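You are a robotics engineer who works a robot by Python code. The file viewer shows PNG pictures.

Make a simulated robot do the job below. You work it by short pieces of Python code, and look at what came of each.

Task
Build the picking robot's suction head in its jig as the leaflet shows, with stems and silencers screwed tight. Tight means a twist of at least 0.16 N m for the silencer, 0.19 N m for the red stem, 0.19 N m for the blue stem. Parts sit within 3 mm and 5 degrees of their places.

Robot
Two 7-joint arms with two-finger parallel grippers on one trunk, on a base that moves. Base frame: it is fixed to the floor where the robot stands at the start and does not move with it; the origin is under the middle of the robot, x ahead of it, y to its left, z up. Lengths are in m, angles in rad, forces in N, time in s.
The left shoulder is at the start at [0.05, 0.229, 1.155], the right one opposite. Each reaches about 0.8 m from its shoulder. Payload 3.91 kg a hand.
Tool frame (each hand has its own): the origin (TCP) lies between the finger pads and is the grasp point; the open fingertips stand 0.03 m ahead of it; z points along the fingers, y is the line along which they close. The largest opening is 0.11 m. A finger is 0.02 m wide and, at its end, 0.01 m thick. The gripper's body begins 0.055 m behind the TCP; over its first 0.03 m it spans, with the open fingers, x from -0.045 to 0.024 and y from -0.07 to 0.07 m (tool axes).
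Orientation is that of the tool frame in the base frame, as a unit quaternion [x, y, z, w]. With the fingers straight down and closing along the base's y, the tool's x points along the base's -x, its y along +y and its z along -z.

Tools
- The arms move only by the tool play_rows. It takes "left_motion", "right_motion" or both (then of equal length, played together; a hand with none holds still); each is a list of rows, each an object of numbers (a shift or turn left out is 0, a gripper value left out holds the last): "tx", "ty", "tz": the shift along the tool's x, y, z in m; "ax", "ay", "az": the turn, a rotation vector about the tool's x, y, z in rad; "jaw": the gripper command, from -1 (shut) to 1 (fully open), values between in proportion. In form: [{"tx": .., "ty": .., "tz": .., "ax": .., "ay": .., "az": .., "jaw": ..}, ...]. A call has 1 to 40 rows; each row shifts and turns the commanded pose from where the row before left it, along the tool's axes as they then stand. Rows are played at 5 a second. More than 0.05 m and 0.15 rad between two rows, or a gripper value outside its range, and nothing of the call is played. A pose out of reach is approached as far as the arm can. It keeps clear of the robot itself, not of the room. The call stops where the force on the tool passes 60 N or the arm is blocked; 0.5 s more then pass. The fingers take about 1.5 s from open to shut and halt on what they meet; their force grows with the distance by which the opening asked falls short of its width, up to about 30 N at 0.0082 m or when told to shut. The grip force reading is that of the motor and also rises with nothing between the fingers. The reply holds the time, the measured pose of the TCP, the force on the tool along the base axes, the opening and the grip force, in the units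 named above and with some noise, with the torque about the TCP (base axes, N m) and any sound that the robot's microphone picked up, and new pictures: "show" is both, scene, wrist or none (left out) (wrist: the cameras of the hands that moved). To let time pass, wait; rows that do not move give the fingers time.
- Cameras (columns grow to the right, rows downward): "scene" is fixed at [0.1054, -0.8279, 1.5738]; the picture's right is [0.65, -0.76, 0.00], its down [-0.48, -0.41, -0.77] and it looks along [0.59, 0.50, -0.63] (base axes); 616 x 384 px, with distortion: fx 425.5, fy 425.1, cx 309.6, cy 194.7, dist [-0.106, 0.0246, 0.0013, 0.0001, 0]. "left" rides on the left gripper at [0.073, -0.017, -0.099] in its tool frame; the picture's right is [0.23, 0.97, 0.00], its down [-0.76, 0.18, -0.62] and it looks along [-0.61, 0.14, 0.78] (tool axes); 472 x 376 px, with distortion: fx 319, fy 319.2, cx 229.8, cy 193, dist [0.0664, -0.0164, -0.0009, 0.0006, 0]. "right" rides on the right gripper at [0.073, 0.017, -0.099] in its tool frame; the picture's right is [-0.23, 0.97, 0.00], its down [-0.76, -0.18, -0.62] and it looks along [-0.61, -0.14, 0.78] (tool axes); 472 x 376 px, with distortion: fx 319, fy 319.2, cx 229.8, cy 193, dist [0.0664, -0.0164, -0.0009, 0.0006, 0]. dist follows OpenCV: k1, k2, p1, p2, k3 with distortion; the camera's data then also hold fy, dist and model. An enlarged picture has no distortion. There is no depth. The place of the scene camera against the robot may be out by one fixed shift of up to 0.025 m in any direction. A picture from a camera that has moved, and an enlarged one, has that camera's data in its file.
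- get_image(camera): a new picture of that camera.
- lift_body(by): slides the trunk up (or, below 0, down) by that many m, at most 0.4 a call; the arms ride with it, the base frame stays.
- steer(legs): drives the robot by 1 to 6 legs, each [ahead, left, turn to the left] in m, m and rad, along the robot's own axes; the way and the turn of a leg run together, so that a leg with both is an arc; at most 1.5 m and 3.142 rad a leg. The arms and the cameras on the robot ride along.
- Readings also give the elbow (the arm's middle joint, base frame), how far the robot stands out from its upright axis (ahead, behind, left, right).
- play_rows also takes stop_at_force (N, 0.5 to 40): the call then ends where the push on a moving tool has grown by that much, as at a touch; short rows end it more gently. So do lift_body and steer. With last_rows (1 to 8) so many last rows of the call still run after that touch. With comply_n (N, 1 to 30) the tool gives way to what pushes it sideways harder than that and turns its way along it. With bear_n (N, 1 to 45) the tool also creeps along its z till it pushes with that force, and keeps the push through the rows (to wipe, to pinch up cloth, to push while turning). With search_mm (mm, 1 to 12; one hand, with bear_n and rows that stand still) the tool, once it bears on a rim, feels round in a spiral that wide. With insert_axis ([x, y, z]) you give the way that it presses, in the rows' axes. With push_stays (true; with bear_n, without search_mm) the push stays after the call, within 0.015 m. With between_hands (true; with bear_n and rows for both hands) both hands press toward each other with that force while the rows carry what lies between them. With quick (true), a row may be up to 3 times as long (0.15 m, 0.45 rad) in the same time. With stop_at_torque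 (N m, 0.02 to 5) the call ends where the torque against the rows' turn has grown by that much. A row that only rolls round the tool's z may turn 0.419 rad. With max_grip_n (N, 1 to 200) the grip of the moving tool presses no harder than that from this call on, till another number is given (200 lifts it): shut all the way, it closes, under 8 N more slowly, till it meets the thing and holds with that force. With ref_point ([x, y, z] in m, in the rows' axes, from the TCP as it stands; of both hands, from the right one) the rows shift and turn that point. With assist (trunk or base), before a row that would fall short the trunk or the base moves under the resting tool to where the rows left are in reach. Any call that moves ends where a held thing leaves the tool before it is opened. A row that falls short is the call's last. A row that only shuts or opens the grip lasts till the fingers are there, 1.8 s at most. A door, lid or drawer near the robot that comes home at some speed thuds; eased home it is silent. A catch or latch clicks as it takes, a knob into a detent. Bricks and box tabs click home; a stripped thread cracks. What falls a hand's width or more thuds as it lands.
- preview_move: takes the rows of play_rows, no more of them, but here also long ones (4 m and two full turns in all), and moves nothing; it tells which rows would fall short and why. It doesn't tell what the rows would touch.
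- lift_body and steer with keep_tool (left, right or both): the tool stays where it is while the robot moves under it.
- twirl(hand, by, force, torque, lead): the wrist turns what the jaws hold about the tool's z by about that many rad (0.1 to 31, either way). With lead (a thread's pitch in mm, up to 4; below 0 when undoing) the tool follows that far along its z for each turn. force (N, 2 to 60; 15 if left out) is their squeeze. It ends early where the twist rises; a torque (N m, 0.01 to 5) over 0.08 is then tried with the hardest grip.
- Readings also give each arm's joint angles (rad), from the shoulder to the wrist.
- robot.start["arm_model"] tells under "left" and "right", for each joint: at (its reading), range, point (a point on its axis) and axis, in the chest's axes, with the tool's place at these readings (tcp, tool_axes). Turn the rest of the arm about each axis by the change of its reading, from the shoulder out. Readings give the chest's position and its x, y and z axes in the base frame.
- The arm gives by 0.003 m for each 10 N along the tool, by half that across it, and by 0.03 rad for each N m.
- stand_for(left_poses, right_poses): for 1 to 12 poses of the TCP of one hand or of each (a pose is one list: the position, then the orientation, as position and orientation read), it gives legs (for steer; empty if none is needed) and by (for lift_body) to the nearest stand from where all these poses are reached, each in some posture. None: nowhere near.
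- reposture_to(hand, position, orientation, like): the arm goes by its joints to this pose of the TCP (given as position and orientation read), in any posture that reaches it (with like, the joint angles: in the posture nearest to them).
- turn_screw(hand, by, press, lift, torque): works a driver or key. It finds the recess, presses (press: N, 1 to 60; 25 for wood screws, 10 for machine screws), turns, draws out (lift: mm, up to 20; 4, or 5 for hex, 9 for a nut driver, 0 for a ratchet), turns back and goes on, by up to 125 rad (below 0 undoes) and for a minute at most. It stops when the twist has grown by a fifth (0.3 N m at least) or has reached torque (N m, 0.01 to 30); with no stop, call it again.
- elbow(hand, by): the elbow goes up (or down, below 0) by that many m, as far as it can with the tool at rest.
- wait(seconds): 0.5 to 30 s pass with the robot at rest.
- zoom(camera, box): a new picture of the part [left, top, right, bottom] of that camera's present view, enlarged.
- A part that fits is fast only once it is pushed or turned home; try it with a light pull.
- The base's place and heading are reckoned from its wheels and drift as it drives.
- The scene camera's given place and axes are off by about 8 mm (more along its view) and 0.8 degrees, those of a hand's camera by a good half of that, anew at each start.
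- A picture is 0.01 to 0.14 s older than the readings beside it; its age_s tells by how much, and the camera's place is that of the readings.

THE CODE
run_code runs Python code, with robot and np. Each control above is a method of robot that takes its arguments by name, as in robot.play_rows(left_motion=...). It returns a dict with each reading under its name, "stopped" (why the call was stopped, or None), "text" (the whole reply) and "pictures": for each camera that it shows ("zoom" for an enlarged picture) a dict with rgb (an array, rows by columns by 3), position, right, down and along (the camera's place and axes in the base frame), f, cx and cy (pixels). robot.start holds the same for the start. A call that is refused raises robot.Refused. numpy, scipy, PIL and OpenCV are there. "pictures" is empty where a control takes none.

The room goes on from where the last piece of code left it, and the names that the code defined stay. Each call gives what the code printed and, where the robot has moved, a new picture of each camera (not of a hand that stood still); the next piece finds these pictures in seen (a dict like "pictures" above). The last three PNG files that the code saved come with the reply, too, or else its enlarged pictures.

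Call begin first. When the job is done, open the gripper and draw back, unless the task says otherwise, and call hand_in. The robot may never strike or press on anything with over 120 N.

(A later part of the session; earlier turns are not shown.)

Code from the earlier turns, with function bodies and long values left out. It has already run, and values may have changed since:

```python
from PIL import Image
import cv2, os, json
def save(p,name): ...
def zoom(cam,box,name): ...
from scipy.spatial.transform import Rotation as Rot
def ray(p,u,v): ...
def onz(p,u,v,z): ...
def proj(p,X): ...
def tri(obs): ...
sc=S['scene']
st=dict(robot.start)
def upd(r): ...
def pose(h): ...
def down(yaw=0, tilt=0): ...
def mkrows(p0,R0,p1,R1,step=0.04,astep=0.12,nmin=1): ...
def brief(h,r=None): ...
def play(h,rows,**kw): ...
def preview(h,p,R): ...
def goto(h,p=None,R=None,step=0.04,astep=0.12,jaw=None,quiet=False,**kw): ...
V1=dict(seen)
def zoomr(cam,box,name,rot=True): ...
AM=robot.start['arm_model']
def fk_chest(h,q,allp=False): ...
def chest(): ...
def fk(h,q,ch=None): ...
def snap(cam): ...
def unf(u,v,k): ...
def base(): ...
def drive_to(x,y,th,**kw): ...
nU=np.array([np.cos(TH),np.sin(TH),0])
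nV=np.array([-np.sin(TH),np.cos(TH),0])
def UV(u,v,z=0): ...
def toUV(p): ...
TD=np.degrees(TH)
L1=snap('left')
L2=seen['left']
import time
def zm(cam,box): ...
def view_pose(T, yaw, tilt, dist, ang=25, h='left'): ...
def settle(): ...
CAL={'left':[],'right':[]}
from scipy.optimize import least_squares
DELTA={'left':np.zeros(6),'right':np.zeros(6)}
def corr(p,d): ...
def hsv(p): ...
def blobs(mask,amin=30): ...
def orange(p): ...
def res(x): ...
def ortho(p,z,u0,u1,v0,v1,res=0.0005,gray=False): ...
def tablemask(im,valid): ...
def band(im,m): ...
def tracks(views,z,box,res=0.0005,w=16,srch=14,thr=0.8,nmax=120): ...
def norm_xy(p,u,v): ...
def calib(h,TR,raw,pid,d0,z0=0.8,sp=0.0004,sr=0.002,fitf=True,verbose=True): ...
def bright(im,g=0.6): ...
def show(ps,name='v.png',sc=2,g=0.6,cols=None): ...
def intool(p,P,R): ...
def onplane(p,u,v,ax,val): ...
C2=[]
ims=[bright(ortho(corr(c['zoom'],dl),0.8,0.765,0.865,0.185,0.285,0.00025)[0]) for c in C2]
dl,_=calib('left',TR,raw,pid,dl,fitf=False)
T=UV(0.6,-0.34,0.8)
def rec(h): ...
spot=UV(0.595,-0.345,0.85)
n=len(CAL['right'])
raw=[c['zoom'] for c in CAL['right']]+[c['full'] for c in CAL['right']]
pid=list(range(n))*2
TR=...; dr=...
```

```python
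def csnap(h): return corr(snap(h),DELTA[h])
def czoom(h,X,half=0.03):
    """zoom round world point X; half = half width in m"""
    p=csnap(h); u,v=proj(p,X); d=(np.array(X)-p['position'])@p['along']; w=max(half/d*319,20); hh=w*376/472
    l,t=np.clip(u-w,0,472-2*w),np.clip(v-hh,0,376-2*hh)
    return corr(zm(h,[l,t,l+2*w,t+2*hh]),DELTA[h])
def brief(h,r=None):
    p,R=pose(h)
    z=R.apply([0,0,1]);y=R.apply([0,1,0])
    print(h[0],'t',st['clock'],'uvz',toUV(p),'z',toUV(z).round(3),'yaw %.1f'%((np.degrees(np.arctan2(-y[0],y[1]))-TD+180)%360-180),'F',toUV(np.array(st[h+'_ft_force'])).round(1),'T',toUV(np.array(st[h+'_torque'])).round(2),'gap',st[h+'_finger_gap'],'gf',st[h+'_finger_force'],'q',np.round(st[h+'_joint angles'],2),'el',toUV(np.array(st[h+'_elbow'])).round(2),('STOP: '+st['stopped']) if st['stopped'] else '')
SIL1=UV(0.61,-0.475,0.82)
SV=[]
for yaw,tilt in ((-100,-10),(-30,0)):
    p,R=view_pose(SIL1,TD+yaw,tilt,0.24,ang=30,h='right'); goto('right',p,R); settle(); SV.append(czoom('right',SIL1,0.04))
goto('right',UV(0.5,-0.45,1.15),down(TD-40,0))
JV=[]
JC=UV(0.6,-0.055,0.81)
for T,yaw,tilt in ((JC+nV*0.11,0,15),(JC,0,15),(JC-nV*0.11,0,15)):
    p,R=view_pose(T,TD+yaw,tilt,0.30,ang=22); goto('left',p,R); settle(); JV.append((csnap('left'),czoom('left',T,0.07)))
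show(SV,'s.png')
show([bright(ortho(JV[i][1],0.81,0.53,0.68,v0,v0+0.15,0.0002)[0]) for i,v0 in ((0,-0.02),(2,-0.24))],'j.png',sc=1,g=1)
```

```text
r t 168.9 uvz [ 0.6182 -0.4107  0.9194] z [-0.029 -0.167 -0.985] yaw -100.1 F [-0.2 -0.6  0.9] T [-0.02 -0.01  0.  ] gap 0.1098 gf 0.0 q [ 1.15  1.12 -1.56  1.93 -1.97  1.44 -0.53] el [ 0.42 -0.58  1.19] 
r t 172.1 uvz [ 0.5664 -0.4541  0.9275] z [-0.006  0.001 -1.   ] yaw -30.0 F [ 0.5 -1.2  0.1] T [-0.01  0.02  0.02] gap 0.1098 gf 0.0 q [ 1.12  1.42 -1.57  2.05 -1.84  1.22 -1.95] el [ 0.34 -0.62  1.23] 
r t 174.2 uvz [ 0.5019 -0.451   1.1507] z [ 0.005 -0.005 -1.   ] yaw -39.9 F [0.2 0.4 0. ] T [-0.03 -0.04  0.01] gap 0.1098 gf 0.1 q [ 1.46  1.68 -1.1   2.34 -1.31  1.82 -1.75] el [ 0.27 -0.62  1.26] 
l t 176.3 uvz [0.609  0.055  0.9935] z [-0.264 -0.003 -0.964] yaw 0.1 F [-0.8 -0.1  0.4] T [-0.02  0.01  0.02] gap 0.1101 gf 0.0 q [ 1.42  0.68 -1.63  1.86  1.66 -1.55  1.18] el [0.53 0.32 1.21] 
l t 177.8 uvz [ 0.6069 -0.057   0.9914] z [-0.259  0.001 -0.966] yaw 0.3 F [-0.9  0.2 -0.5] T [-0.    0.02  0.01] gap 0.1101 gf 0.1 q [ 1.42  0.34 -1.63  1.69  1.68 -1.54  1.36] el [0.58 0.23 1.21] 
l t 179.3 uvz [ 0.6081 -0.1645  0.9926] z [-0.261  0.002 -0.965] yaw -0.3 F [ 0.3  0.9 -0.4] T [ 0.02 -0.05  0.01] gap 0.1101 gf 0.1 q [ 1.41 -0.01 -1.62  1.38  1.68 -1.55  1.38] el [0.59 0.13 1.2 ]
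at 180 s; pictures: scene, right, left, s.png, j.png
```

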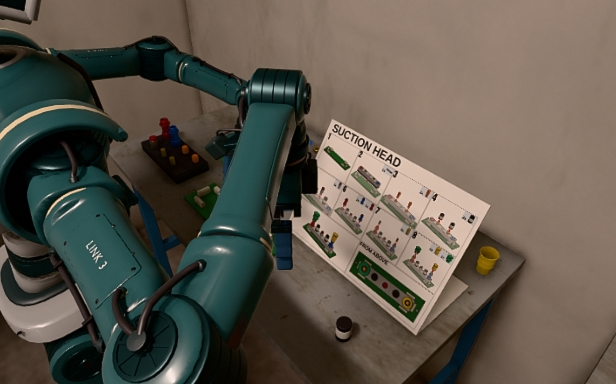

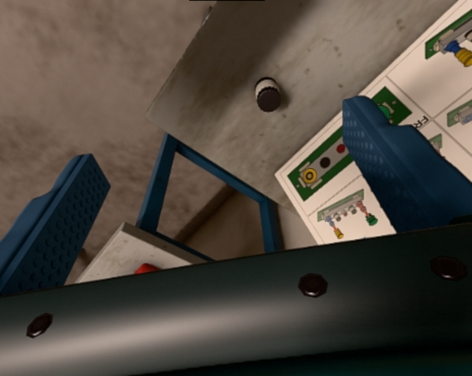

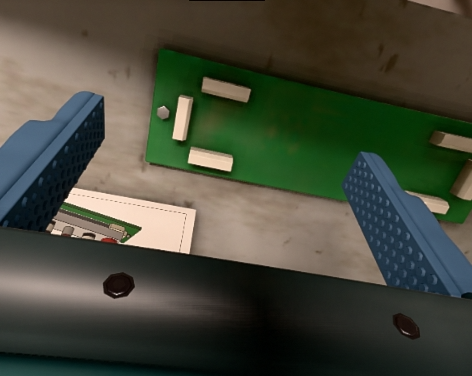

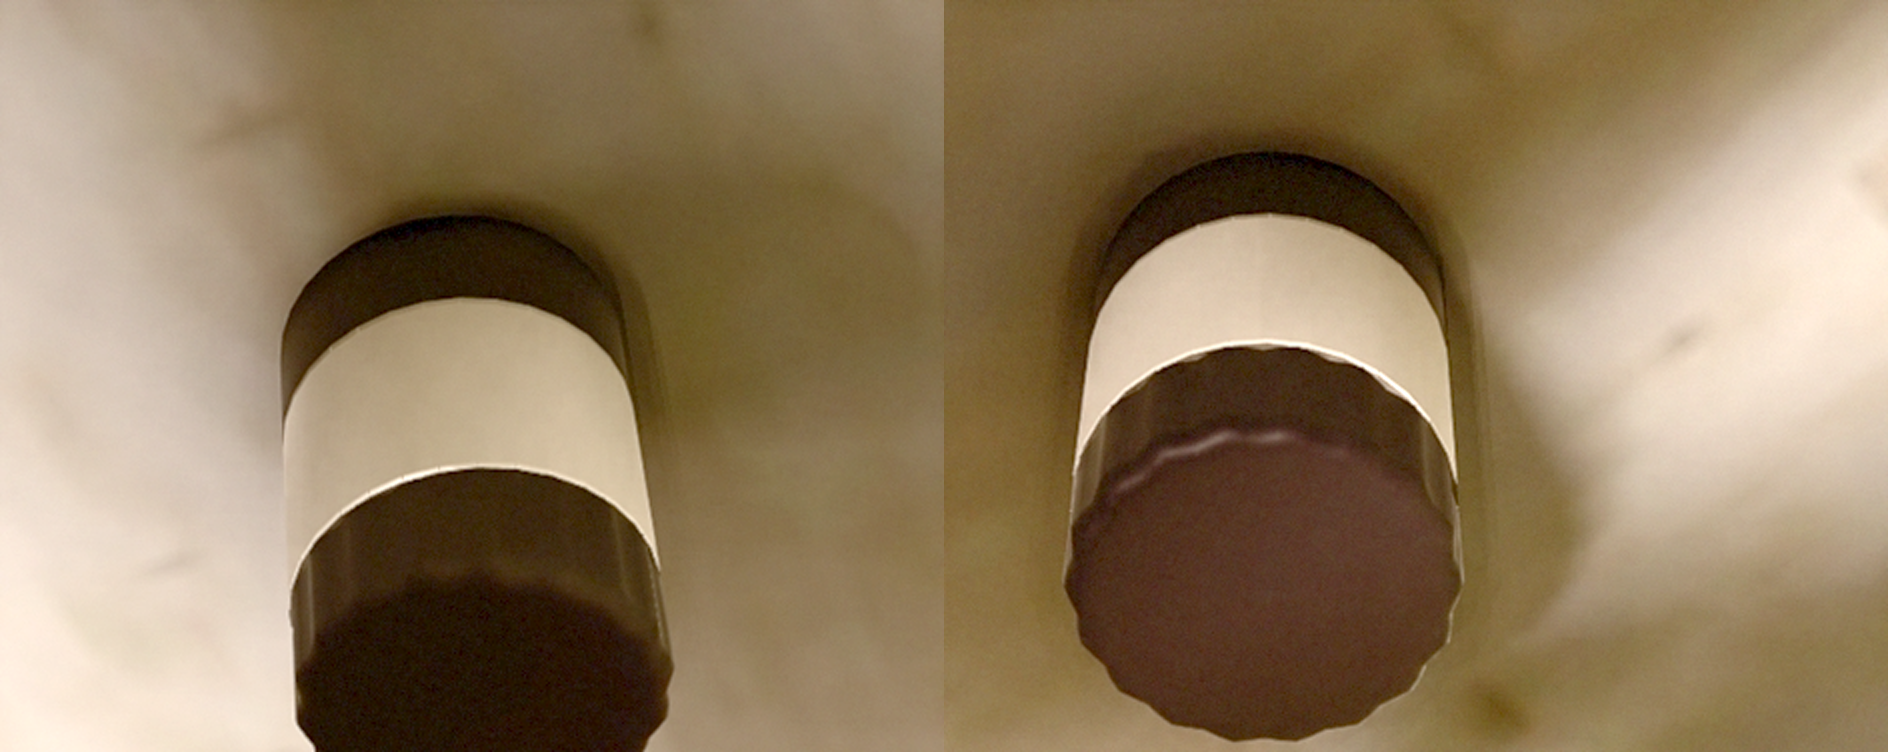

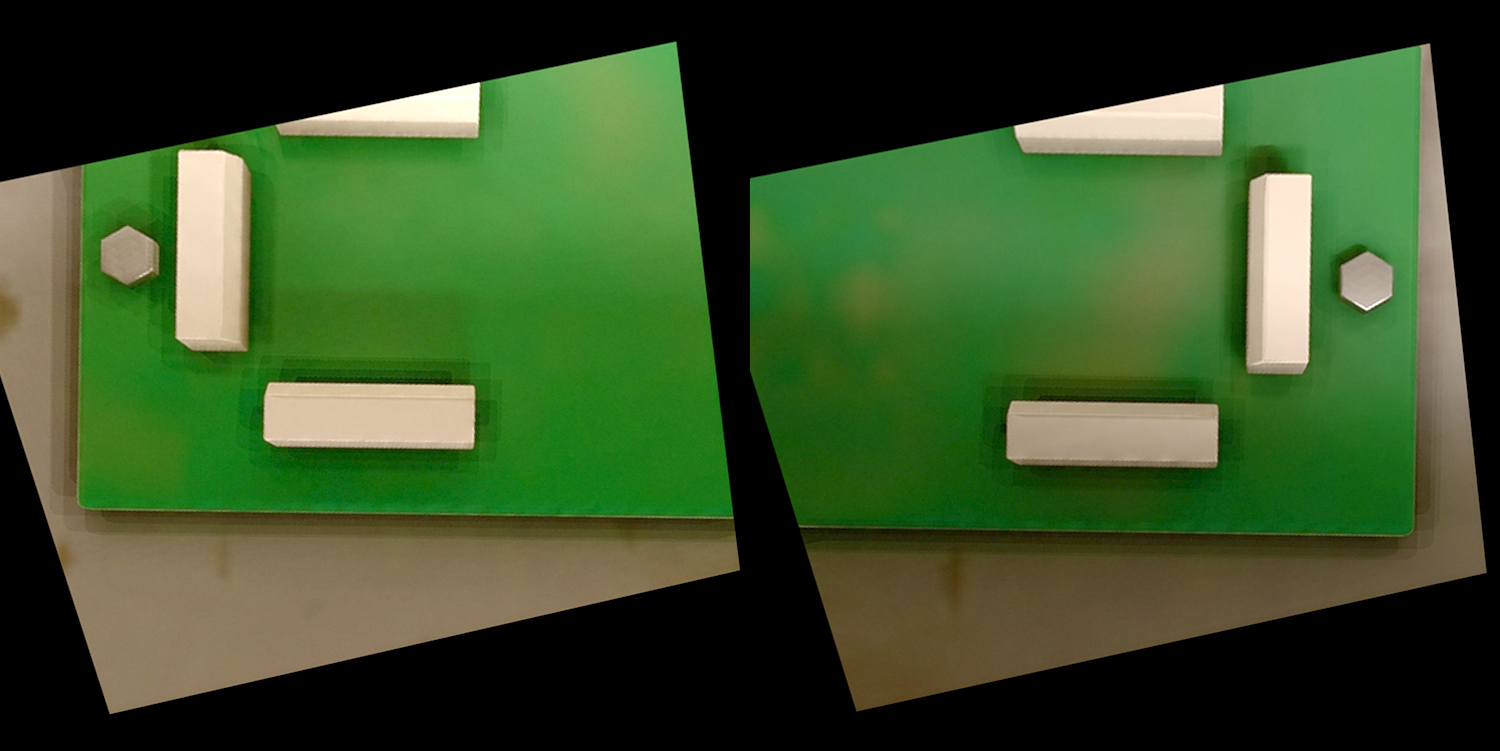

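```python
def circ_pts(c,r,th,R=None):
    loc=np.stack([r*np.cos(th),r*np.sin(th),0*th],1)
    return np.array(c)+(loc if R is None else R.apply(loc))
def arc_th(p,c,arc,n=90):
    d=np.array(p['position'])-c; a=np.arctan2(d[1],d[0])
    if arc=='all': return np.linspace(0,2*np.pi,n,endpoint=False)
    if arc=='near': return a+np.linspace(-1.35,1.35,n//2)
    if arc=='far': return a+np.pi+np.linspace(-1.5,1.5,n//2)
    return a+np.linspace(np.radians(arc[0]),np.radians(arc[1]),n//2)
def feat(p):
    if '_f' not in p: p['_f']=cv2.GaussianBlur(np.log(p['rgb'].astype(np.float32)+8),(0,0),1.0)
    return p['_f']
def edge_search(p,uv,nr,srch):
    F=feat(p); s=np.arange(-srch,srch+.01,0.5)
    xx=(uv[:,0:1]+nr[:,0:1]*s).astype(np.float32); yy=(uv[:,1:2]+nr[:,1:2]*s).astype(np.float32)
    S_=cv2.remap(F,xx,yy,cv2.INTER_LINEAR,borderMode=cv2.BORDER_REPLICATE)
    G=np.linalg.norm(S_[:,2:]-S_[:,:-2],axis=2); sm=s[1:-1]
    k=(G*np.exp(-0.5*(sm/(srch*0.9))**2)).argmax(1); k=np.clip(k,1,len(sm)-2); i=np.arange(len(k))
    den=G[i,k-1]-2*G[i,k]+G[i,k+1]; off=np.clip(0.5*(G[i,k-1]-G[i,k+1])/np.where(np.abs(den)<1e-9,-1e-9,den),-1,1)*0.5
    e=uv+nr*(sm[k]+off)[:,None]
    H,W=F.shape[:2]; ok=(e[:,0]>2)&(e[:,0]<W-3)&(e[:,1]>2)&(e[:,1]<H-3)&(G[i,k]>0.02)
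    return e,ok
def fit_rev(views,c0,circles,srchs=(10,5,3),verbose=True):
    """circles: list of (r,z,arc,free) ; free in '', 'r','z','rz'. common vertical axis."""
    x=np.r_[c0[:2],np.ravel([[c[0],c[1]] for c in circles])].astype(float); x0=x.copy()
    pw=np.r_[0,0,np.ravel([[1e1 if 'r' in c[3] else 1e6,1e1 if 'z' in c[3] else 1e6] for c in circles])]
    for srch in srchs:
        data=[]
        for p in views:
            for j,c in enumerate(circles):
                cc=np.r_[x[:2],x[3+2*j]]; r=x[2+2*j]; th=arc_th(p,cc,c[2])
                uv=proj(p,circ_pts(cc,r,th)); t=proj(p,circ_pts(cc,r,th+0.01))-uv; nr=np.stack([t[:,1],-t[:,0]],1); nr/=np.linalg.norm(nr,axis=1,keepdims=True)
                e,ok=edge_search(p,uv,nr,srch)
                if ok.sum()>2: data.append((p,j,th[ok],e[ok],nr[ok]))
        def f(x): return np.concatenate([((proj(p,circ_pts(np.r_[x[:2],x[3+2*j]],x[2+2*j],th))-e)*nr).sum(1) for p,j,th,e,nr in data]+[(x-x0)*pw])
        s=least_squares(f,x,x_scale=1e-3,loss='soft_l1',f_scale=0.7); x=s.x
    out=[(x[2+2*j],x[3+2*j],c[2],c[3]) for j,c in enumerate(circles)]
    if verbose: print('axis uv',toUV(np.r_[x[:2],0])[:2],'circles',[(round(o[0],4),round(o[1],4)) for o in out],'med res',np.median(np.abs(s.fun)).round(2))
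    return x[:2],out
def overlay(p,c,circles,sc=2,g=0.6,R=None):
    im=cv2.resize(bright(p['rgb'],g),None,fx=sc,fy=sc,interpolation=cv2.INTER_CUBIC)
    for cc in circles:
        ce=np.r_[c[:2],cc[1]]; uv=(proj(p,circ_pts(ce,cc[0],arc_th(p,ce,cc[2] if len(cc)>2 else 'all',120)))+.5)*sc-.5
        for a in uv: cv2.circle(im,(int(round(a[0])),int(round(a[1]))),1,(0,255,255),-1)
    return im
def showov(views,c,circles,name='v.png',sc=2,cols=None,g=0.6):
    ims=[overlay(p,c,circles,sc,g) for p in views]; cols=cols or len(ims)
    while len(ims)%cols: ims.append(np.zeros_like(ims[0]))
    Image.fromarray(np.vstack([np.hstack(ims[i:i+cols]) for i in range(0,len(ims),cols)])).save(name)
top=tri([(SV[0],485/2,705/2),(SV[1],(1265-944)/2,587/2)]); print(toUV(top[0]),top[1])
c,cs=fit_rev(SV,top[0],[(0.016,0.8,'near','r'),(0.016,0.811,'near','rz'),(0.016,0.831,'near','rz'),(0.016,top[0][2],'far','rz')],srchs=(20,10,5,3))
showov(SV,c,cs)
```

```text
[ 0.6042 -0.487   0.8459] [0.0001 0.0001]
axis uv [ 0.6043 -0.4873] circles [(np.float64(0.0154), np.float64(0.8)), (np.float64(0.0156), np.float64(0.8122)), (np.float64(0.0155), np.float64(0.8341)), (np.float64(0.015), np.float64(0.8455))] med res 0.55
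at 180 s; pictures: v.png
```

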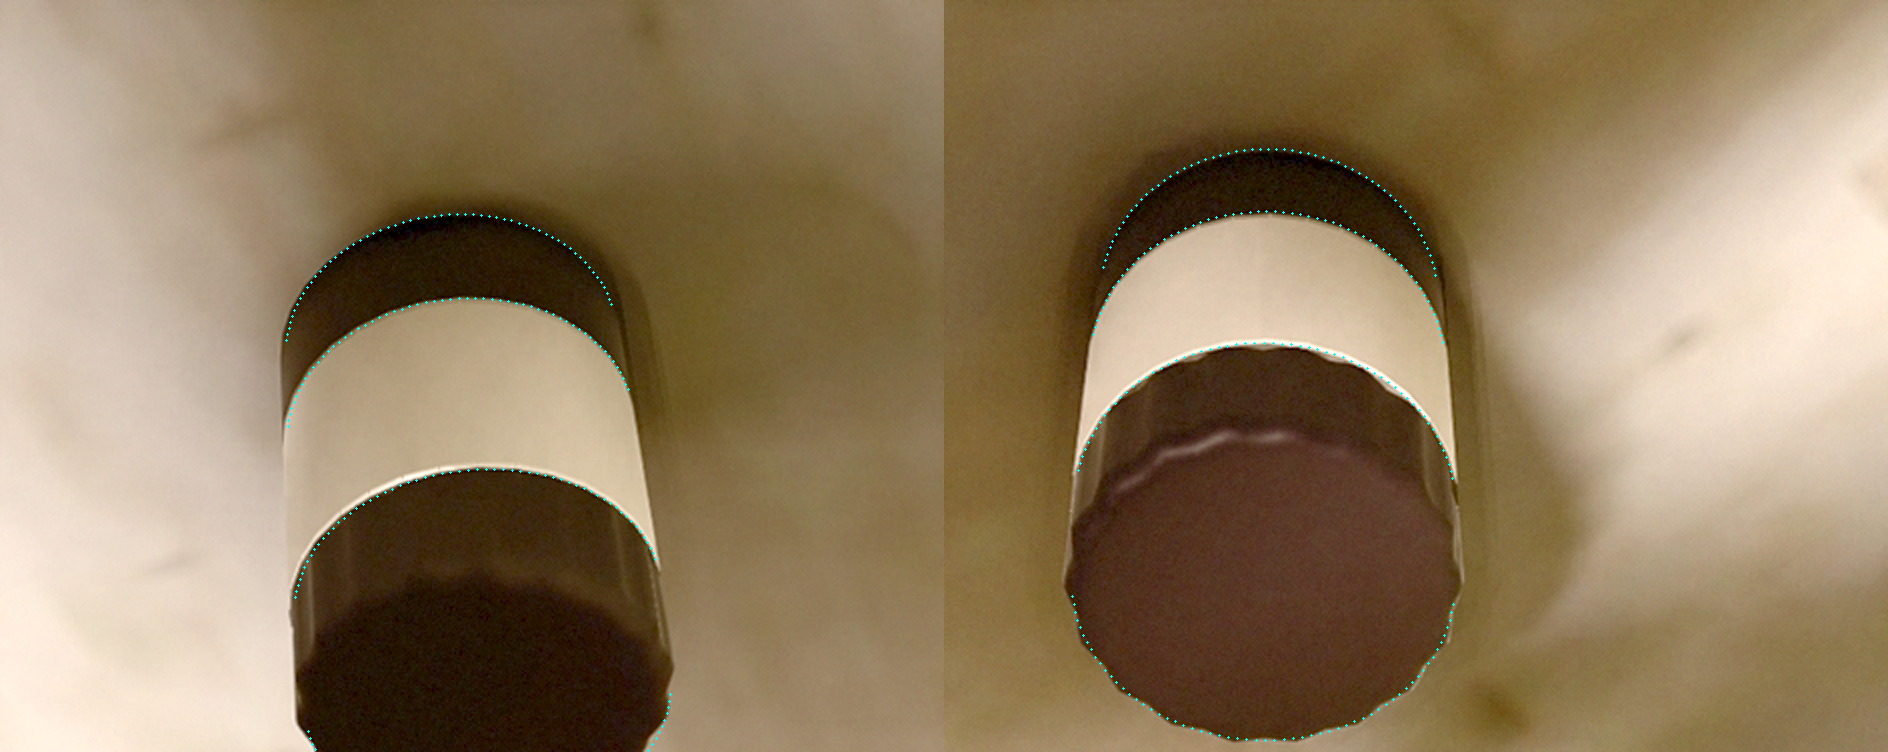

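```python
SILP=[(0.0154,0.0,'near',''),(0.0156,0.0122,'near',''),(0.0155,0.0341,'near',''),(0.015,0.0455,'far','')]
goto('left',UV(0.62,0.0,1.12),down(TD-20,0),quiet=True)
MV=[]
for pp,yaw,tilt in ((UV(0.80,0.0,1.10),0,-10),(UV(0.84,0.05,1.05),-55,-15),(UV(0.90,-0.02,1.10),-60,-30)):
    goto('left',pp,down(TD+yaw,tilt)); settle(); MV.append(csnap('left'))
S2z=czoom('left',UV(1.05,-0.36,0.82),0.08)
show(MV+[S2z],cols=2)
```

```text
l t 182.8 uvz [ 0.7977 -0.001   1.0968] z [ 0.174  0.003 -0.985] yaw -0.3 F [-0.4  0.5  0.3] T [ 0.    0.   -0.02] gap 0.1101 gf 0.1 q [ 1.64  0.35 -1.57  1.32  1.48 -1.52  0.96] el [0.58 0.23 1.27] 
l t 185.3 uvz [0.8406 0.0501 1.0506] z [ 0.143 -0.213 -0.967] yaw -54.7 F [ 0.3 -0.5 -0.6] T [ 0.03  0.01 -0.01] gap 0.1101 gf 0.1 q [ 1.48  0.45 -1.47  1.13  1.55 -1.35 -0.28] el [0.57 0.27 1.23] 
l t 186.8 uvz [ 0.8998 -0.0185  1.1007] z [ 0.253 -0.435 -0.864] yaw -60.3 F [-0.4 -0.3 -0.1] T [ 0.02 -0.03  0.03] gap 0.1101 gf 0.1 q [ 1.52  0.24 -1.39  0.8   1.68 -1.2  -0.54] el [0.59 0.2  1.24]
at 187 s; pictures: scene, left, v.png
```

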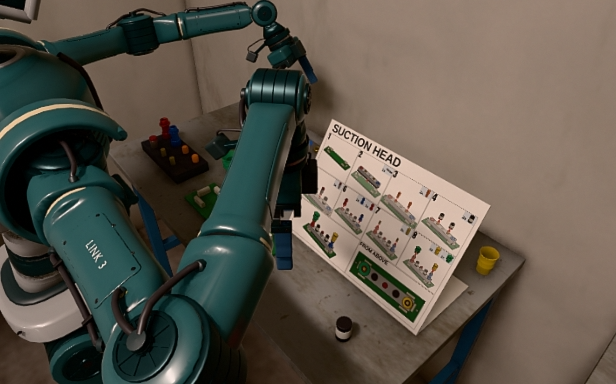

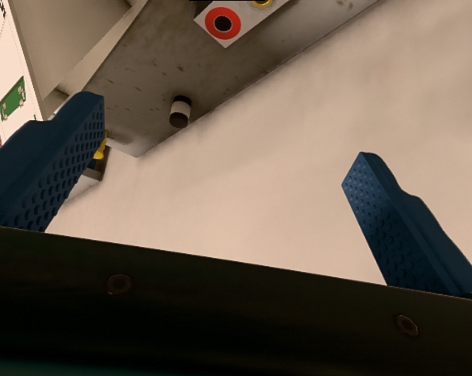

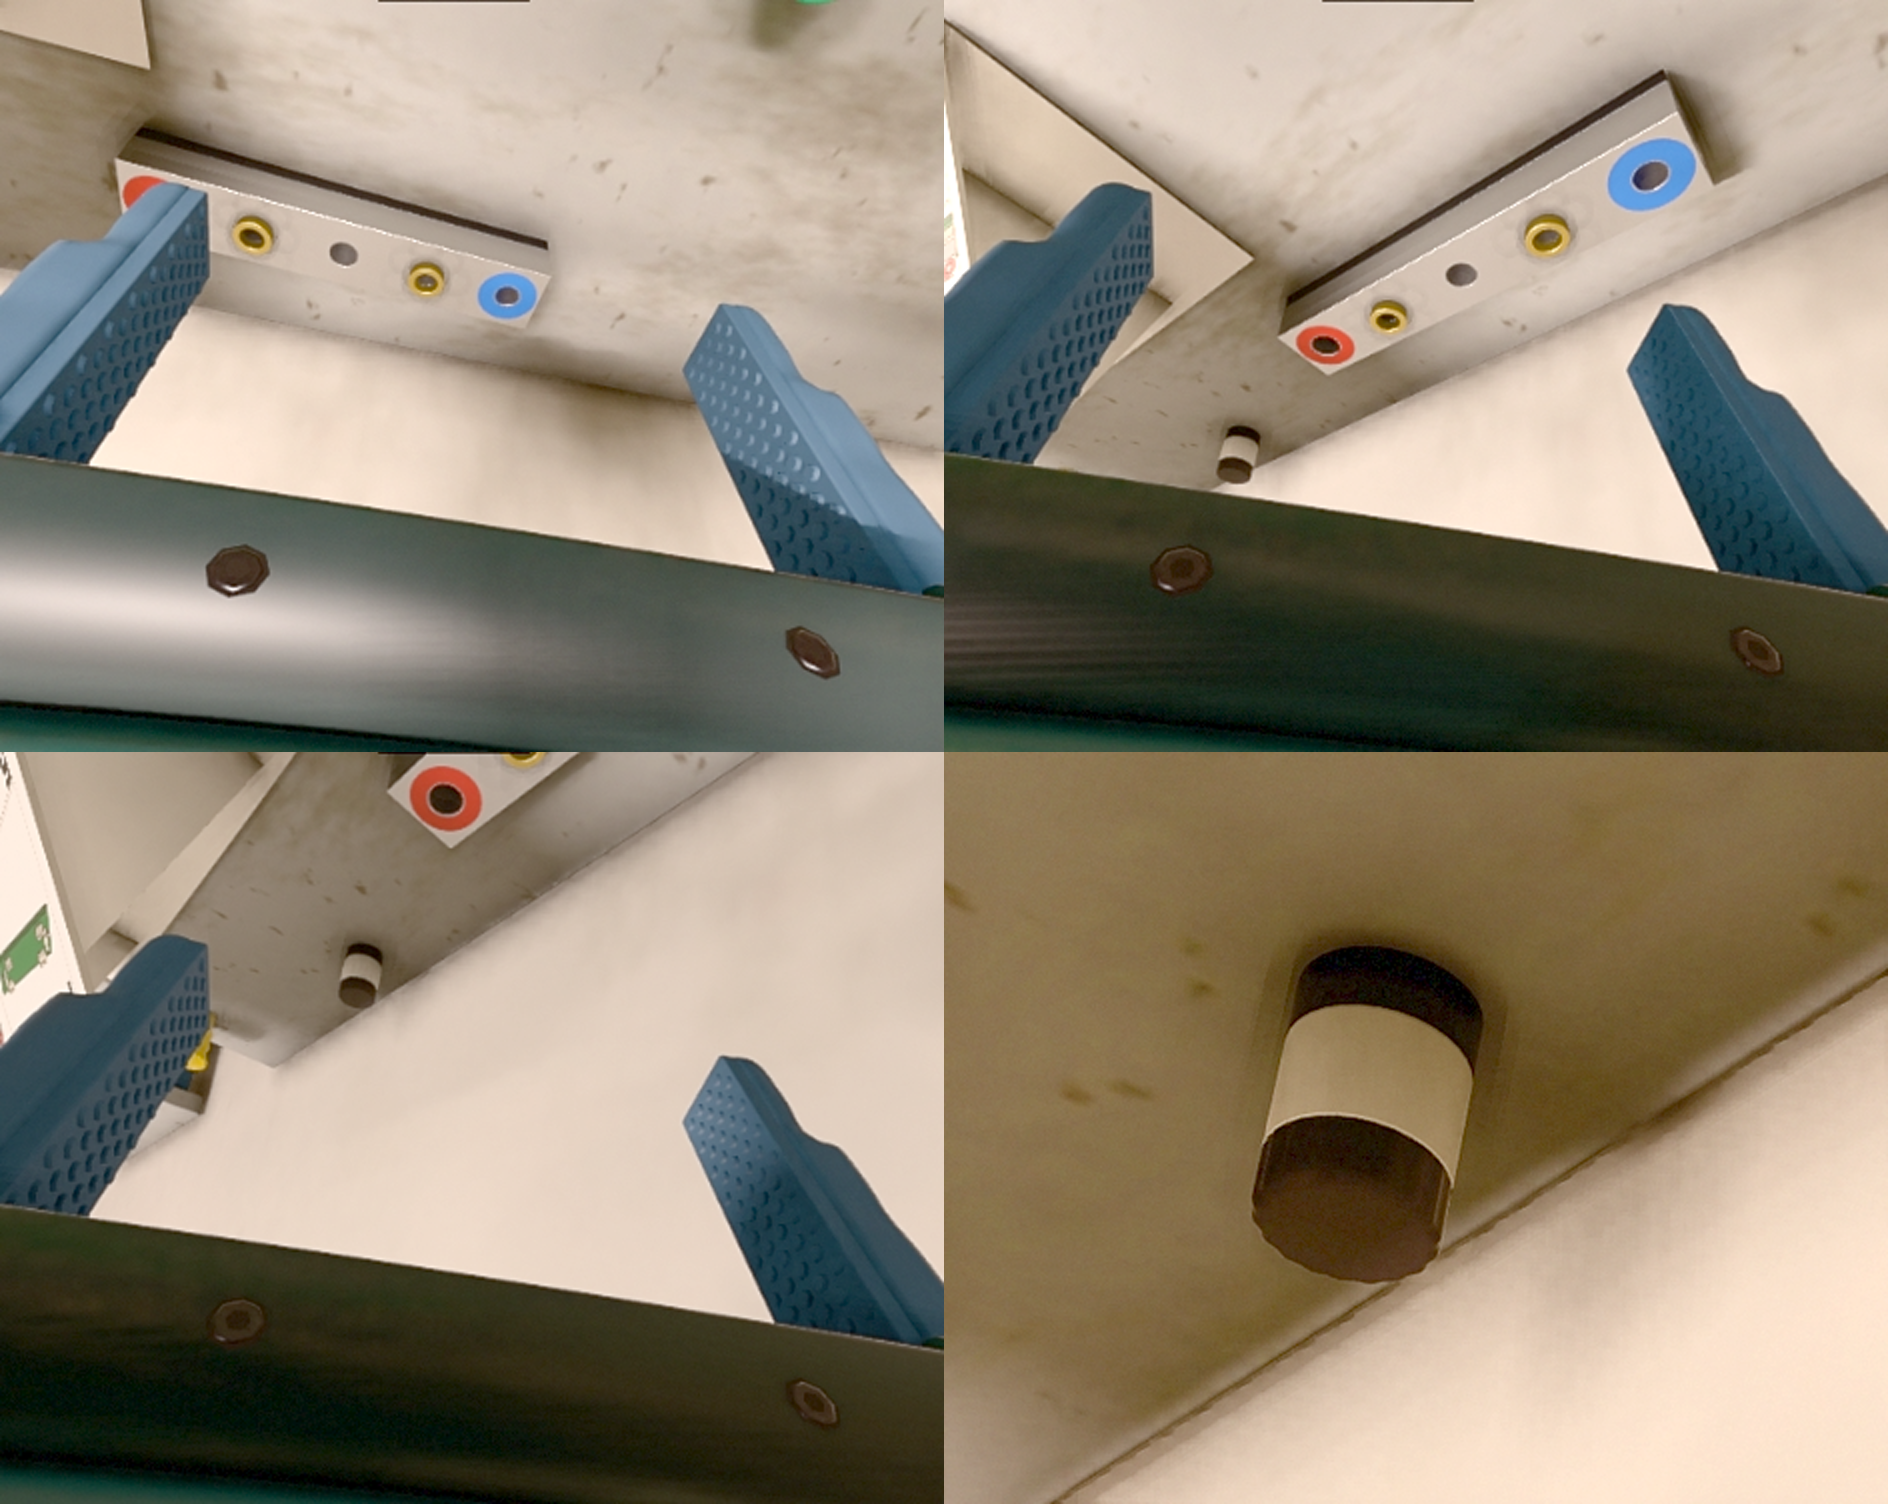

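```python
def px(u,v,col=0,row=0,sc=2): return ((u-col*472*sc+.5)/sc-.5,(v-row*376*sc+.5)/sc-.5)
def T3(*obs):
    X,e=tri(obs); return toUV(X),(e*1000).round(1)
L1c,L2c=corr(L1,dl),corr(L2,dl)
print('blue',T3((MV[0],*px(507,295)),(MV[1],*px(1652,175,1)),(L1c,360,98)))
print('mid',T3((MV[0],*px(343,254)),(MV[1],*px(1462,274,1)),(L1c,297,158)))
print('red',T3((MV[2],*px(445,798,0,1)),(MV[1],*px(1325,344,1)),(L1c,249.5,204.5)))
print('corner near-left top',T3((MV[0],*px(550,275)),(MV[1],*px(1678,112,1))),'far-left',T3((MV[0],*px(526,326)),(MV[1],*px(1714,183,1))))
print('near-right top',T3((MV[0],*px(115,158)),(MV[1],*px(1280,338,1))),'bottom nl',T3((MV[0],*px(547,241)),(MV[1],*px(1664,70,1))))
print('leaf back-left',T3((MV[0],*px(151,69)),(MV[1],*px(1253,259,1))))
X=onz(S2z,*px(1350,1225,1,1),0.8455); print(toUV(X))
c2,_=fit_rev([S2z],X,[(r,z+0.8,a,f) for r,z,a,f in SILP],srchs=(20,10,4))
for u,v in ((1060,1500),(1500,1222),(1885,970)): print('table edge',toUV(onz(S2z,*px(u,v,1,1),0.8)))
print('far corner',toUV(onz(MV[2],*px(273,1066,0,1),0.8)),toUV(onz(MV[0],*px(600,385),0.8)))
print('leaf bottom-left',toUV(onz(L1c,107,122,0.8)),toUV(onz(JV[2][0],195,209,0.8)))
print('leaf top-left',T3((L2c,147,184),(corr(V1['right'],dr),281,222)),T3((L2c,147,184),(corr(V1['right'],dr),281,222),(sc,333,120)))
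```

```text
blue (array([0.9879, 0.0657, 0.8378]), array([1.2, 0.9, 0.4]))
mid (array([ 0.9796, -0.047 ,  0.8388]), array([0.5, 1. , 0.7]))
red (array([ 0.9739, -0.162 ,  0.8366]), array([0.7, 0.4, 0.5]))
corner near-left top (array([0.9639, 0.0886, 0.8384]), array([1.1, 1.1])) far-left (array([1.0104, 0.0864, 0.8393]), array([0.8, 0.8]))
near-right top (array([ 0.9491, -0.1811,  0.836 ]), array([1.6, 1.6])) bottom nl (array([0.9644, 0.0886, 0.8003]), array([1.3, 1.3]))
leaf back-left (array([ 0.9071, -0.1658,  0.8046]), array([1., 1.]))
[ 1.0411 -0.3582  0.8455]
axis uv [ 1.0413 -0.36  ] circles [(np.float64(0.0154), np.float64(0.8)), (np.float64(0.0156), np.float64(0.8122)), (np.float64(0.0155), np.float64(0.8341)), (np.float64(0.015), np.float64(0.8455))] med res 0.24
table edge [ 1.088  -0.5675  0.8   ]
table edge [ 1.091  -0.3985  0.8   ]
table edge [ 1.0915 -0.2887  0.8   ]
far corner [ 1.083  -0.6305  0.8   ] [1.0948 0.1807 0.8   ]
leaf bottom-left [ 0.7207 -0.1698  0.8   ] [ 0.718  -0.1688  0.8   ]
leaf top-left (array([ 0.8656, -0.1698,  1.0615]), array([3.7, 3.7])) (array([ 0.8616, -0.1645,  1.0672]), array([5.2, 7. , 5.8]))
at 187 s; pictures: none, as the robot has not moved
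```

```python
goto('left',UV(0.78,0.05,1.12),down(TD-30,0),quiet=True)
goto('right',UV(0.45,-0.55,0.98),down(TD-40,0))
HV=[]
for yaw in (-40,50):
    goto('left',UV(0.68,0.05,1.02),down(TD+yaw,0)); settle()
    u,v=proj(sc,UV(0.68,0.05,1.12)); HV.append((zm('scene',[u-90,max(0,v-56),u+90,max(0,v-56)+112]),pose('left'),st['left_joint angles']))
show([h[0] for h in HV],cols=1)
```

```text
r t 190.9 uvz [ 0.449  -0.5491  0.9797] z [ 0.001 -0.002 -1.   ] yaw -39.9 F [-0.1  0.2 -0.2] T [-0.01  0.01  0.02] gap 0.1098 gf 0.1 q [ 1.2   1.99 -1.63  2.24 -1.7   1.17 -2.18] el [ 0.18 -0.6   1.29] 
l t 192.0 uvz [0.6772 0.0497 1.0203] z [ 0.006  0.    -1.   ] yaw -39.8 F [0.8 0.9 1.6] T [-0.01 -0.03  0.03] gap 0.1101 gf 0.0 q [ 1.49  0.64 -1.61  1.8   1.48 -1.5   0.47] el [0.54 0.32 1.23] 
l t 195.8 uvz [0.6816 0.0511 1.0211] z [-0.     0.004 -1.   ] yaw 50.1 F [-0.5  0.4  0.1] T [0.02 0.   0.03] gap 0.1101 gf 0.2 q [ 1.48  0.64 -1.59  1.78  1.49 -1.52  2.02] el [0.54 0.32 1.23]
at 196 s; pictures: scene, right, left, v.png
```

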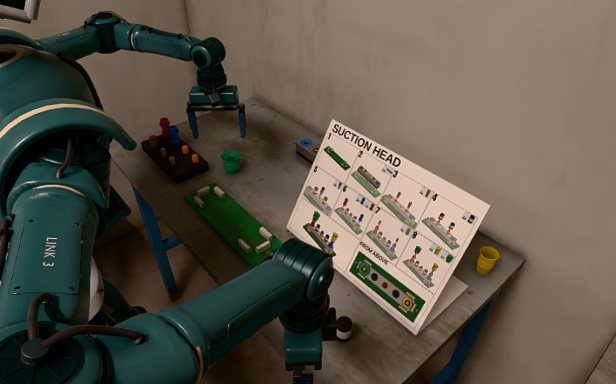

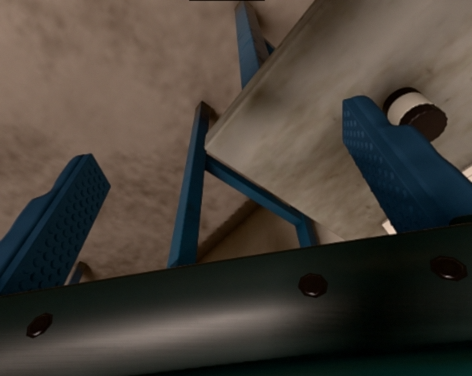

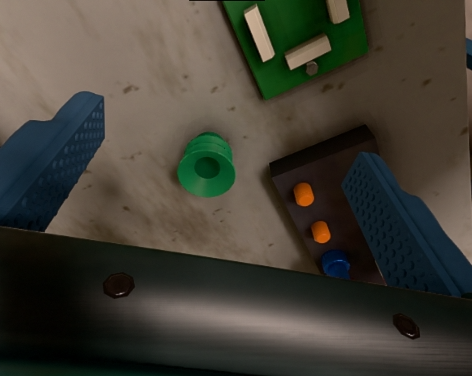

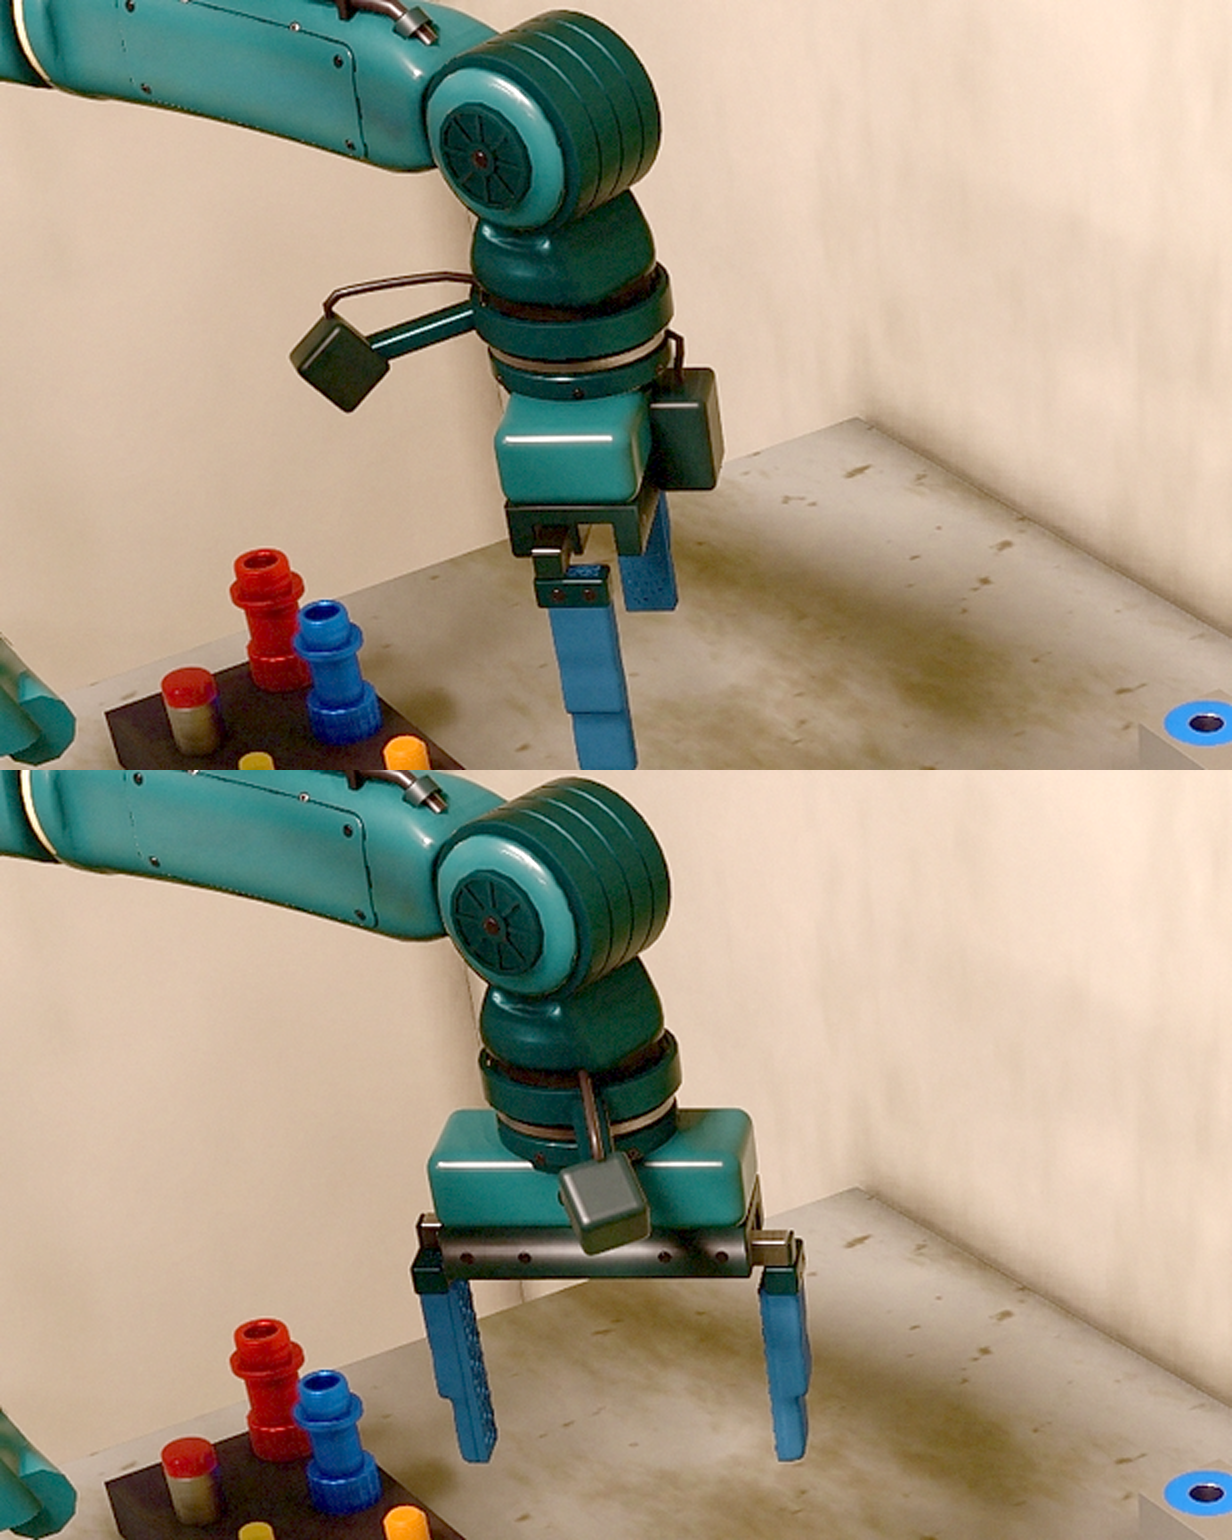

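```python
from scipy.optimize import minimize
RUV=np.stack([nU,nV,[0,0,1.]],1)   # uv -> base
def boxpts(x,y,z): return np.array([[a,b,c] for a in x for b in y for c in z])
def hand_model(h,gap):
    pts=np.vstack([boxpts([-.024,.024],[-.058,0,.058],[-.105,-.055]),boxpts([-.045],[-.024,.024],[-.10,-.06]),boxpts([-.013,.013],[-gap/2-.016,gap/2+.016],[-.055,-0.01]),boxpts([-.011,.011],[-gap/2-.01,gap/2+.01],[.03])])
    r=np.zeros(len(pts))
    s=-1 if h=='left' else 1
    pts=np.vstack([pts,[[.082,s*.019,-.11],[0,0,-.12],[0,0,-.15],[0,0,-.19]]]); r=np.r_[r,.028,.038,.038,.048]
    return pts,r
def body_pts(h,q,c,C,gap=0.06):
    P,R,pts,axs=fk_chest(h,q,True); hp,hr=hand_model(h,gap)
    A=[P+hp@R.T];Rr=[hr]
    t=np.linspace(0,1,9)[:,None]
    A.append(pts[4]*(1-t)+pts[5]*t);Rr.append(np.linspace(.05,.042,9))
    A.append(pts[3][None]);Rr.append([.07])
    t=np.linspace(0,1,5)[:,None]; A.append(pts[2]*(1-t)+pts[3]*t);Rr.append(np.full(5,.058))
    return np.vstack(A)@C.T+c,np.concatenate(Rr),c+C@P,C@R
LEAF=dict(tri=np.array([[0.718,0.80],[0.866,1.068],[0.908,0.80]]),v=(-0.59,-0.167)); WALL=[1.092]
def d_leaf(X):
    P=X[:,[0,2]];t=LEAF['tri'];ds=[];ins=np.ones(len(X),bool)
    for i in range(3):
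        a,b=t[i],t[(i+1)%3];e=b-a;s=np.clip((P-a)@e/(e@e),0,1);ds.append(np.linalg.norm(P-a-s[:,None]*e,axis=1))
        ins&=(e[0]*(P[:,1]-a[1])-e[1]*(P[:,0]-a[0]))<0
    d2=np.min(ds,0)*np.where(ins,-1,1); dv=np.maximum(LEAF['v'][0]-X[:,1],X[:,1]-LEAF['v'][1])
    return np.where((d2>0)&(dv>0),np.hypot(d2,dv),np.maximum(d2,dv))
def rz(a): return Rot.from_euler('z',a).as_matrix()
def downUV(yaw,tilt): return (Rot.from_euler('z',yaw)*Rot.from_quat([0,1,0,0])*Rot.from_euler('y',tilt)).as_matrix()
HIP=np.array([[0.10,0.19],[0.10,-0.19],[-0.08,0.2],[-0.08,-0.2]])
def plan(h,obj,zc,x0,gap=0.055,back=0.012,ml=0.025,mw=0.012,q4min=0.45):
    lim=np.array(AM[h]['range'])
    def parts(x):
        c=np.array([x[0],x[1],zc]);C=rz(x[2]);X,r,P,R=body_pts(h,x[3:10],c,C,gap);Rd=downUV(x[10],x[11])
        return X,r,P,R,Rd
    def eq(x):
        X,r,P,R,Rd=parts(x); return np.r_[(P+R[:,2]*back-obj)*5,Rot.from_matrix(Rd.T@R).as_rotvec()]
    def ineq(x):
        X,r,P,R,Rd=parts(x); return np.r_[d_leaf(X)-r-ml,WALL[0]-X[:,0]-r-mw,X[:,2]-r-0.805,x[12]-(x[0]+HIP@rz(x[2])[0,:2])]*5
    b=[(0,0.6),(-1.2,0.5),(-1.7,1.7)]+[(l+0.12,u-0.12) for l,u in lim]+[(-3.5,3.5),(-1.5,0.3),(0,1)]; b[6]=(q4min,2.4)
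    s=minimize(lambda x:x[12],x0,method='SLSQP',bounds=b,constraints=[dict(type='eq',fun=eq),dict(type='ineq',fun=ineq)],options=dict(maxiter=150))
    ok=np.abs(eq(s.x)).max()<2e-3 and ineq(s.x).min()>-2e-3
    return ok,s.x
obj=np.array([1.0413,-0.36,0.83])
t0=time.time()
for zc in (1.27,1.18,1.1,1.0):
    for x0 in ([0.3,-0.1,-0.8,1.4,0.3,-1.5,0.8,1.5,-0.8,0,-1.0,-1.0,0.5],[0.3,-0.4,-0.9,1.6,0.8,-1.5,0.6,1.5,-1.5,0,0,-0.2,0.5]):
        ok,x=plan('left',obj,zc,np.array(x0)); print(zc,ok,x.round(2),'hip u %.3f'%x[12],round(time.time()-t0))
```

```text
1.27 False [ 0.18 -0.34 -0.58  1.4   0.58 -1.51  0.92  1.84 -0.86 -0.51 -1.   -1.    0.36] hip u 0.361 4
1.27 True [ 0.25 -0.28 -1.52 -0.26  1.48 -0.98  0.72  2.74 -0.64 -0.25 -0.43 -0.18  0.44] hip u 0.440 5
1.18 False [ 0.3 -0.1 -0.8  1.4  0.3 -1.5  0.8  1.5 -0.8 -0.  -1.  -1.   0.5] hip u 0.500 5
1.18 True [ 0.3  -0.07 -1.52  1.77  1.44 -2.45  1.    1.89 -0.88  0.58 -0.43 -0.18  0.5 ] hip u 0.495 6
1.1 False [ 0.3 -0.1 -0.8  1.4  0.3 -1.5  0.8  1.5 -0.8 -0.  -1.  -1.   0.5] hip u 0.500 7
1.1 True [ 0.35 -0.01 -1.52  2.1   1.47 -2.42  1.21  1.61 -1.15  0.72 -0.53 -0.19  0.54] hip u 0.541 8
1.0 False [ 0.3 -0.1 -0.8  1.4  0.3 -1.5  0.8  1.5 -0.8  0.  -1.  -1.   0.5] hip u 0.500 8
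1.0 True [ 0.49 -0.35 -0.21  2.19  0.22 -2.45  1.48  2.23 -0.91  0.61 -0.43 -0.18  0.62] hip u 0.624 8
at 196 s; pictures: none, as the robot has not moved
```

```python
def fib(n):
    i=np.arange(n)+.5; z=1-2*i/n; a=np.pi*(1+5**.5)*i; return np.stack([np.sqrt(1-z*z)*np.cos(a),np.sqrt(1-z*z)*np.sin(a),z],1)
D=fib(3000); D=D[D[:,0]<0.2]
hp,hr=hand_model('left',0.055)
resu=[]
for yaw in np.radians(np.arange(-110,111,10)):
  for tilt in np.radians(np.arange(-80,1,5)):
    R=downUV(yaw,tilt)
    for back,zo in ((0.012,0.83),(0.018,0.833)):
        P=np.array([1.0413,-0.36,zo])-R[:,2]*back; X=P+hp@R.T
        cw=(WALL[0]-X[:,0]-hr).min(); cl=(d_leaf(X)-hr).min()
        if cw<0.01 or cl<0.025 or (X[:,2]-hr).min()<0.805: continue
        W=P-R[:,2]*0.19; Dd=D[(-D@R[:,2])>np.cos(1.9)]
        t=np.linspace(0,1,11); rr=np.r_[np.linspace(.042,.05,10),.07]
        XX=W+Dd[:,None,:]*t[None,:,None]*0.3
        c=(d_leaf(XX.reshape(-1,3)).reshape(len(Dd),-1)-rr).min(1); ok=(c>0.025)&((XX[...,2]-rr).min(1)>0.86)
        for zc in (1.27,1.18,1.1):
            E=W+Dd[ok]*0.3; hh=0.31**2-(zc-E[:,2])**2
            su=E[:,0]-np.sqrt(np.maximum(hh,0))+(hh<0)*9
            if len(su): k=su.argmin(); resu.append((zc,su[k],np.degrees(yaw),np.degrees(tilt),back,cw,cl,*W,*E[k]))
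resu=np.array(resu)
for zc in (1.27,1.18,1.1):
    for name,m in (('top',np.abs(resu[:,11]+0.38)<0.2),('left',resu[:,11]>=-0.18),('right',resu[:,11]<=-0.58)):
        r=resu[(resu[:,0]==zc)&m]
        if len(r): print(name); print(r[np.argsort(r[:,1])[:3]].round(3))
```

```text
top
[[  1.27    0.475 -30.    -10.      0.018   0.012   0.029   1.01   -0.342   1.038   0.782  -0.36    1.232]
 [  1.27    0.475  30.    -10.      0.018   0.012   0.047   1.01   -0.378   1.038   0.782  -0.397   1.232]
 [  1.27    0.475  10.    -10.      0.018   0.016   0.029   1.006  -0.366   1.038   0.783  -0.366   1.239]]
top
[[  1.18    0.476   0.     -5.      0.018   0.013   0.036   1.023  -0.36    1.04    0.784  -0.335   1.22 ]
 [  1.18    0.477 -30.    -10.      0.018   0.012   0.029   1.01   -0.342   1.038   0.782  -0.36    1.232]
 [  1.18    0.477  30.    -10.      0.018   0.012   0.047   1.01   -0.378   1.038   0.782  -0.397   1.232]]
right
[[  1.18    0.593  50.    -40.      0.018   0.012   0.029   0.955  -0.462   0.992   0.895  -0.605   1.249]]
top
[[  1.1     0.498   0.     -5.      0.018   0.013   0.036   1.023  -0.36    1.04    0.784  -0.335   1.22 ]
 [  1.1     0.502 -30.    -10.      0.018   0.012   0.029   1.01   -0.342   1.038   0.782  -0.36    1.232]
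 [  1.1     0.502  30.    -10.      0.018   0.012   0.047   1.01   -0.378   1.038   0.782  -0.397   1.232]]
left
[[  1.1     0.57  -60.    -35.      0.018   0.01    0.032   0.982  -0.257   1.003   0.88    0.      1.12 ]
 [  1.1     0.574 -60.    -40.      0.018   0.01    0.028   0.974  -0.244   0.992   0.884   0.022   1.098]]
right
[[  1.1     0.584  50.    -30.      0.012   0.01    0.049   0.976  -0.437   1.005   0.862  -0.592   1.236]
 [  1.1     0.594  60.    -40.      0.018   0.01    0.047   0.974  -0.476   0.992   0.87   -0.608   1.241]
 [  1.1     0.599  40.    -30.      0.018   0.015   0.03    0.962  -0.427   1.013   0.872  -0.59    1.248]]
at 196 s; pictures: none, as the robot has not moved
```

```python
def cpos():
    c,C=chest(); return toUV(c),np.degrees(np.arctan2(C[1,0],C[0,0]))-TD
def rel(x,y,z):
    c,C=chest(); p=c+C@np.array([x,y,0]); p[2]=z; return p
def clear(h,gap=None,q=None):
    c,C=chest(); X,r,P,R=body_pts(h,st[h+'_joint angles'] if q is None else q,RUV.T@c,RUV.T@C,gap or st[h+'_finger_gap'])
    dlf=d_leaf(X)-r; n=len(hand_model(h,.1)[1])
    return dict(leaf_hand=round(dlf[:n].min(),3),leaf_arm=round(dlf[n:].min(),3),wall=round((WALL[0]-X[:,0]-r).min(),3),low=round((X[:,2]-r).min()-0.8,3))
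def drive_uv(u,v,hd,turn_first=False,**kw):
    c,C=chest(); th=np.arctan2(C[1,0],C[0,0]); d=(UV(u,v)-c)[:2]; dth=float(np.radians(hd+TD)-th)
    a=th+dth if turn_first else th; cs,sn=np.cos(a),np.sin(a)
    mv=[[float(cs*d[0]+sn*d[1]),float(-sn*d[0]+cs*d[1]),0.0]] if np.linalg.norm(d)>0.004 else []
    tn=[[0.0,0.0,dth]] if abs(dth)>0.01 else []
    t0=st['clock']; r=upd(robot.steer(legs=tn+mv if turn_first else mv+tn,**kw))
    print('drive dt',round(st['clock']-t0,2),'chest',cpos(),r['stopped']); return r
goto('right',UV(0.5,-0.42,1.15),down(TD-40,0),quiet=True)
goto('right',rel(0.30,-0.24,1.16),down(TD-20,0))
goto('left',rel(0.36,0.25,1.18),down(TD+10,0))
drive_uv(0.21,-0.16,0); r=drive_uv(0.21,-0.16,-50); print(clear('left'),clear('right'))
```

```text
r t 198.9 uvz [ 0.5311 -0.3217  1.1582] z [ 0.  0. -1.] yaw -20.4 F [ 0.1 -0.2  0.5] T [ 0.01 -0.03  0.01] gap 0.1098 gf 0.0 q [ 1.45  1.14 -1.05  2.37 -1.31  1.89 -1.53] el [ 0.42 -0.59  1.25] 
l t 200.6 uvz [0.5902 0.1685 1.1788] z [ 0.003 -0.006 -1.   ] yaw 10.0 F [ 1.2 -0.3 -0.1] T [0.01 0.03 0.02] gap 0.1101 gf 0.0 q [ 1.77  1.1  -1.39  2.13  1.85 -1.82  1.25] el [0.44 0.42 1.29] 
drive dt 1.6 chest (array([ 0.2099, -0.1615,  1.2532]), np.float64(-0.23296620777080435)) None
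drive dt 2.5 chest (array([ 0.2097, -0.1616,  1.2532]), np.float64(-50.32244025907962)) None
{'leaf_hand': np.float64(0.2), 'leaf_arm': np.float64(0.24), 'wall': np.float64(0.3), 'low': np.float64(0.349)} {'leaf_hand': np.float64(0.541), 'leaf_arm': np.float64(0.663), 'wall': np.float64(0.804), 'low': np.float64(0.328)}
at 205 s; pictures: scene, right, left
```

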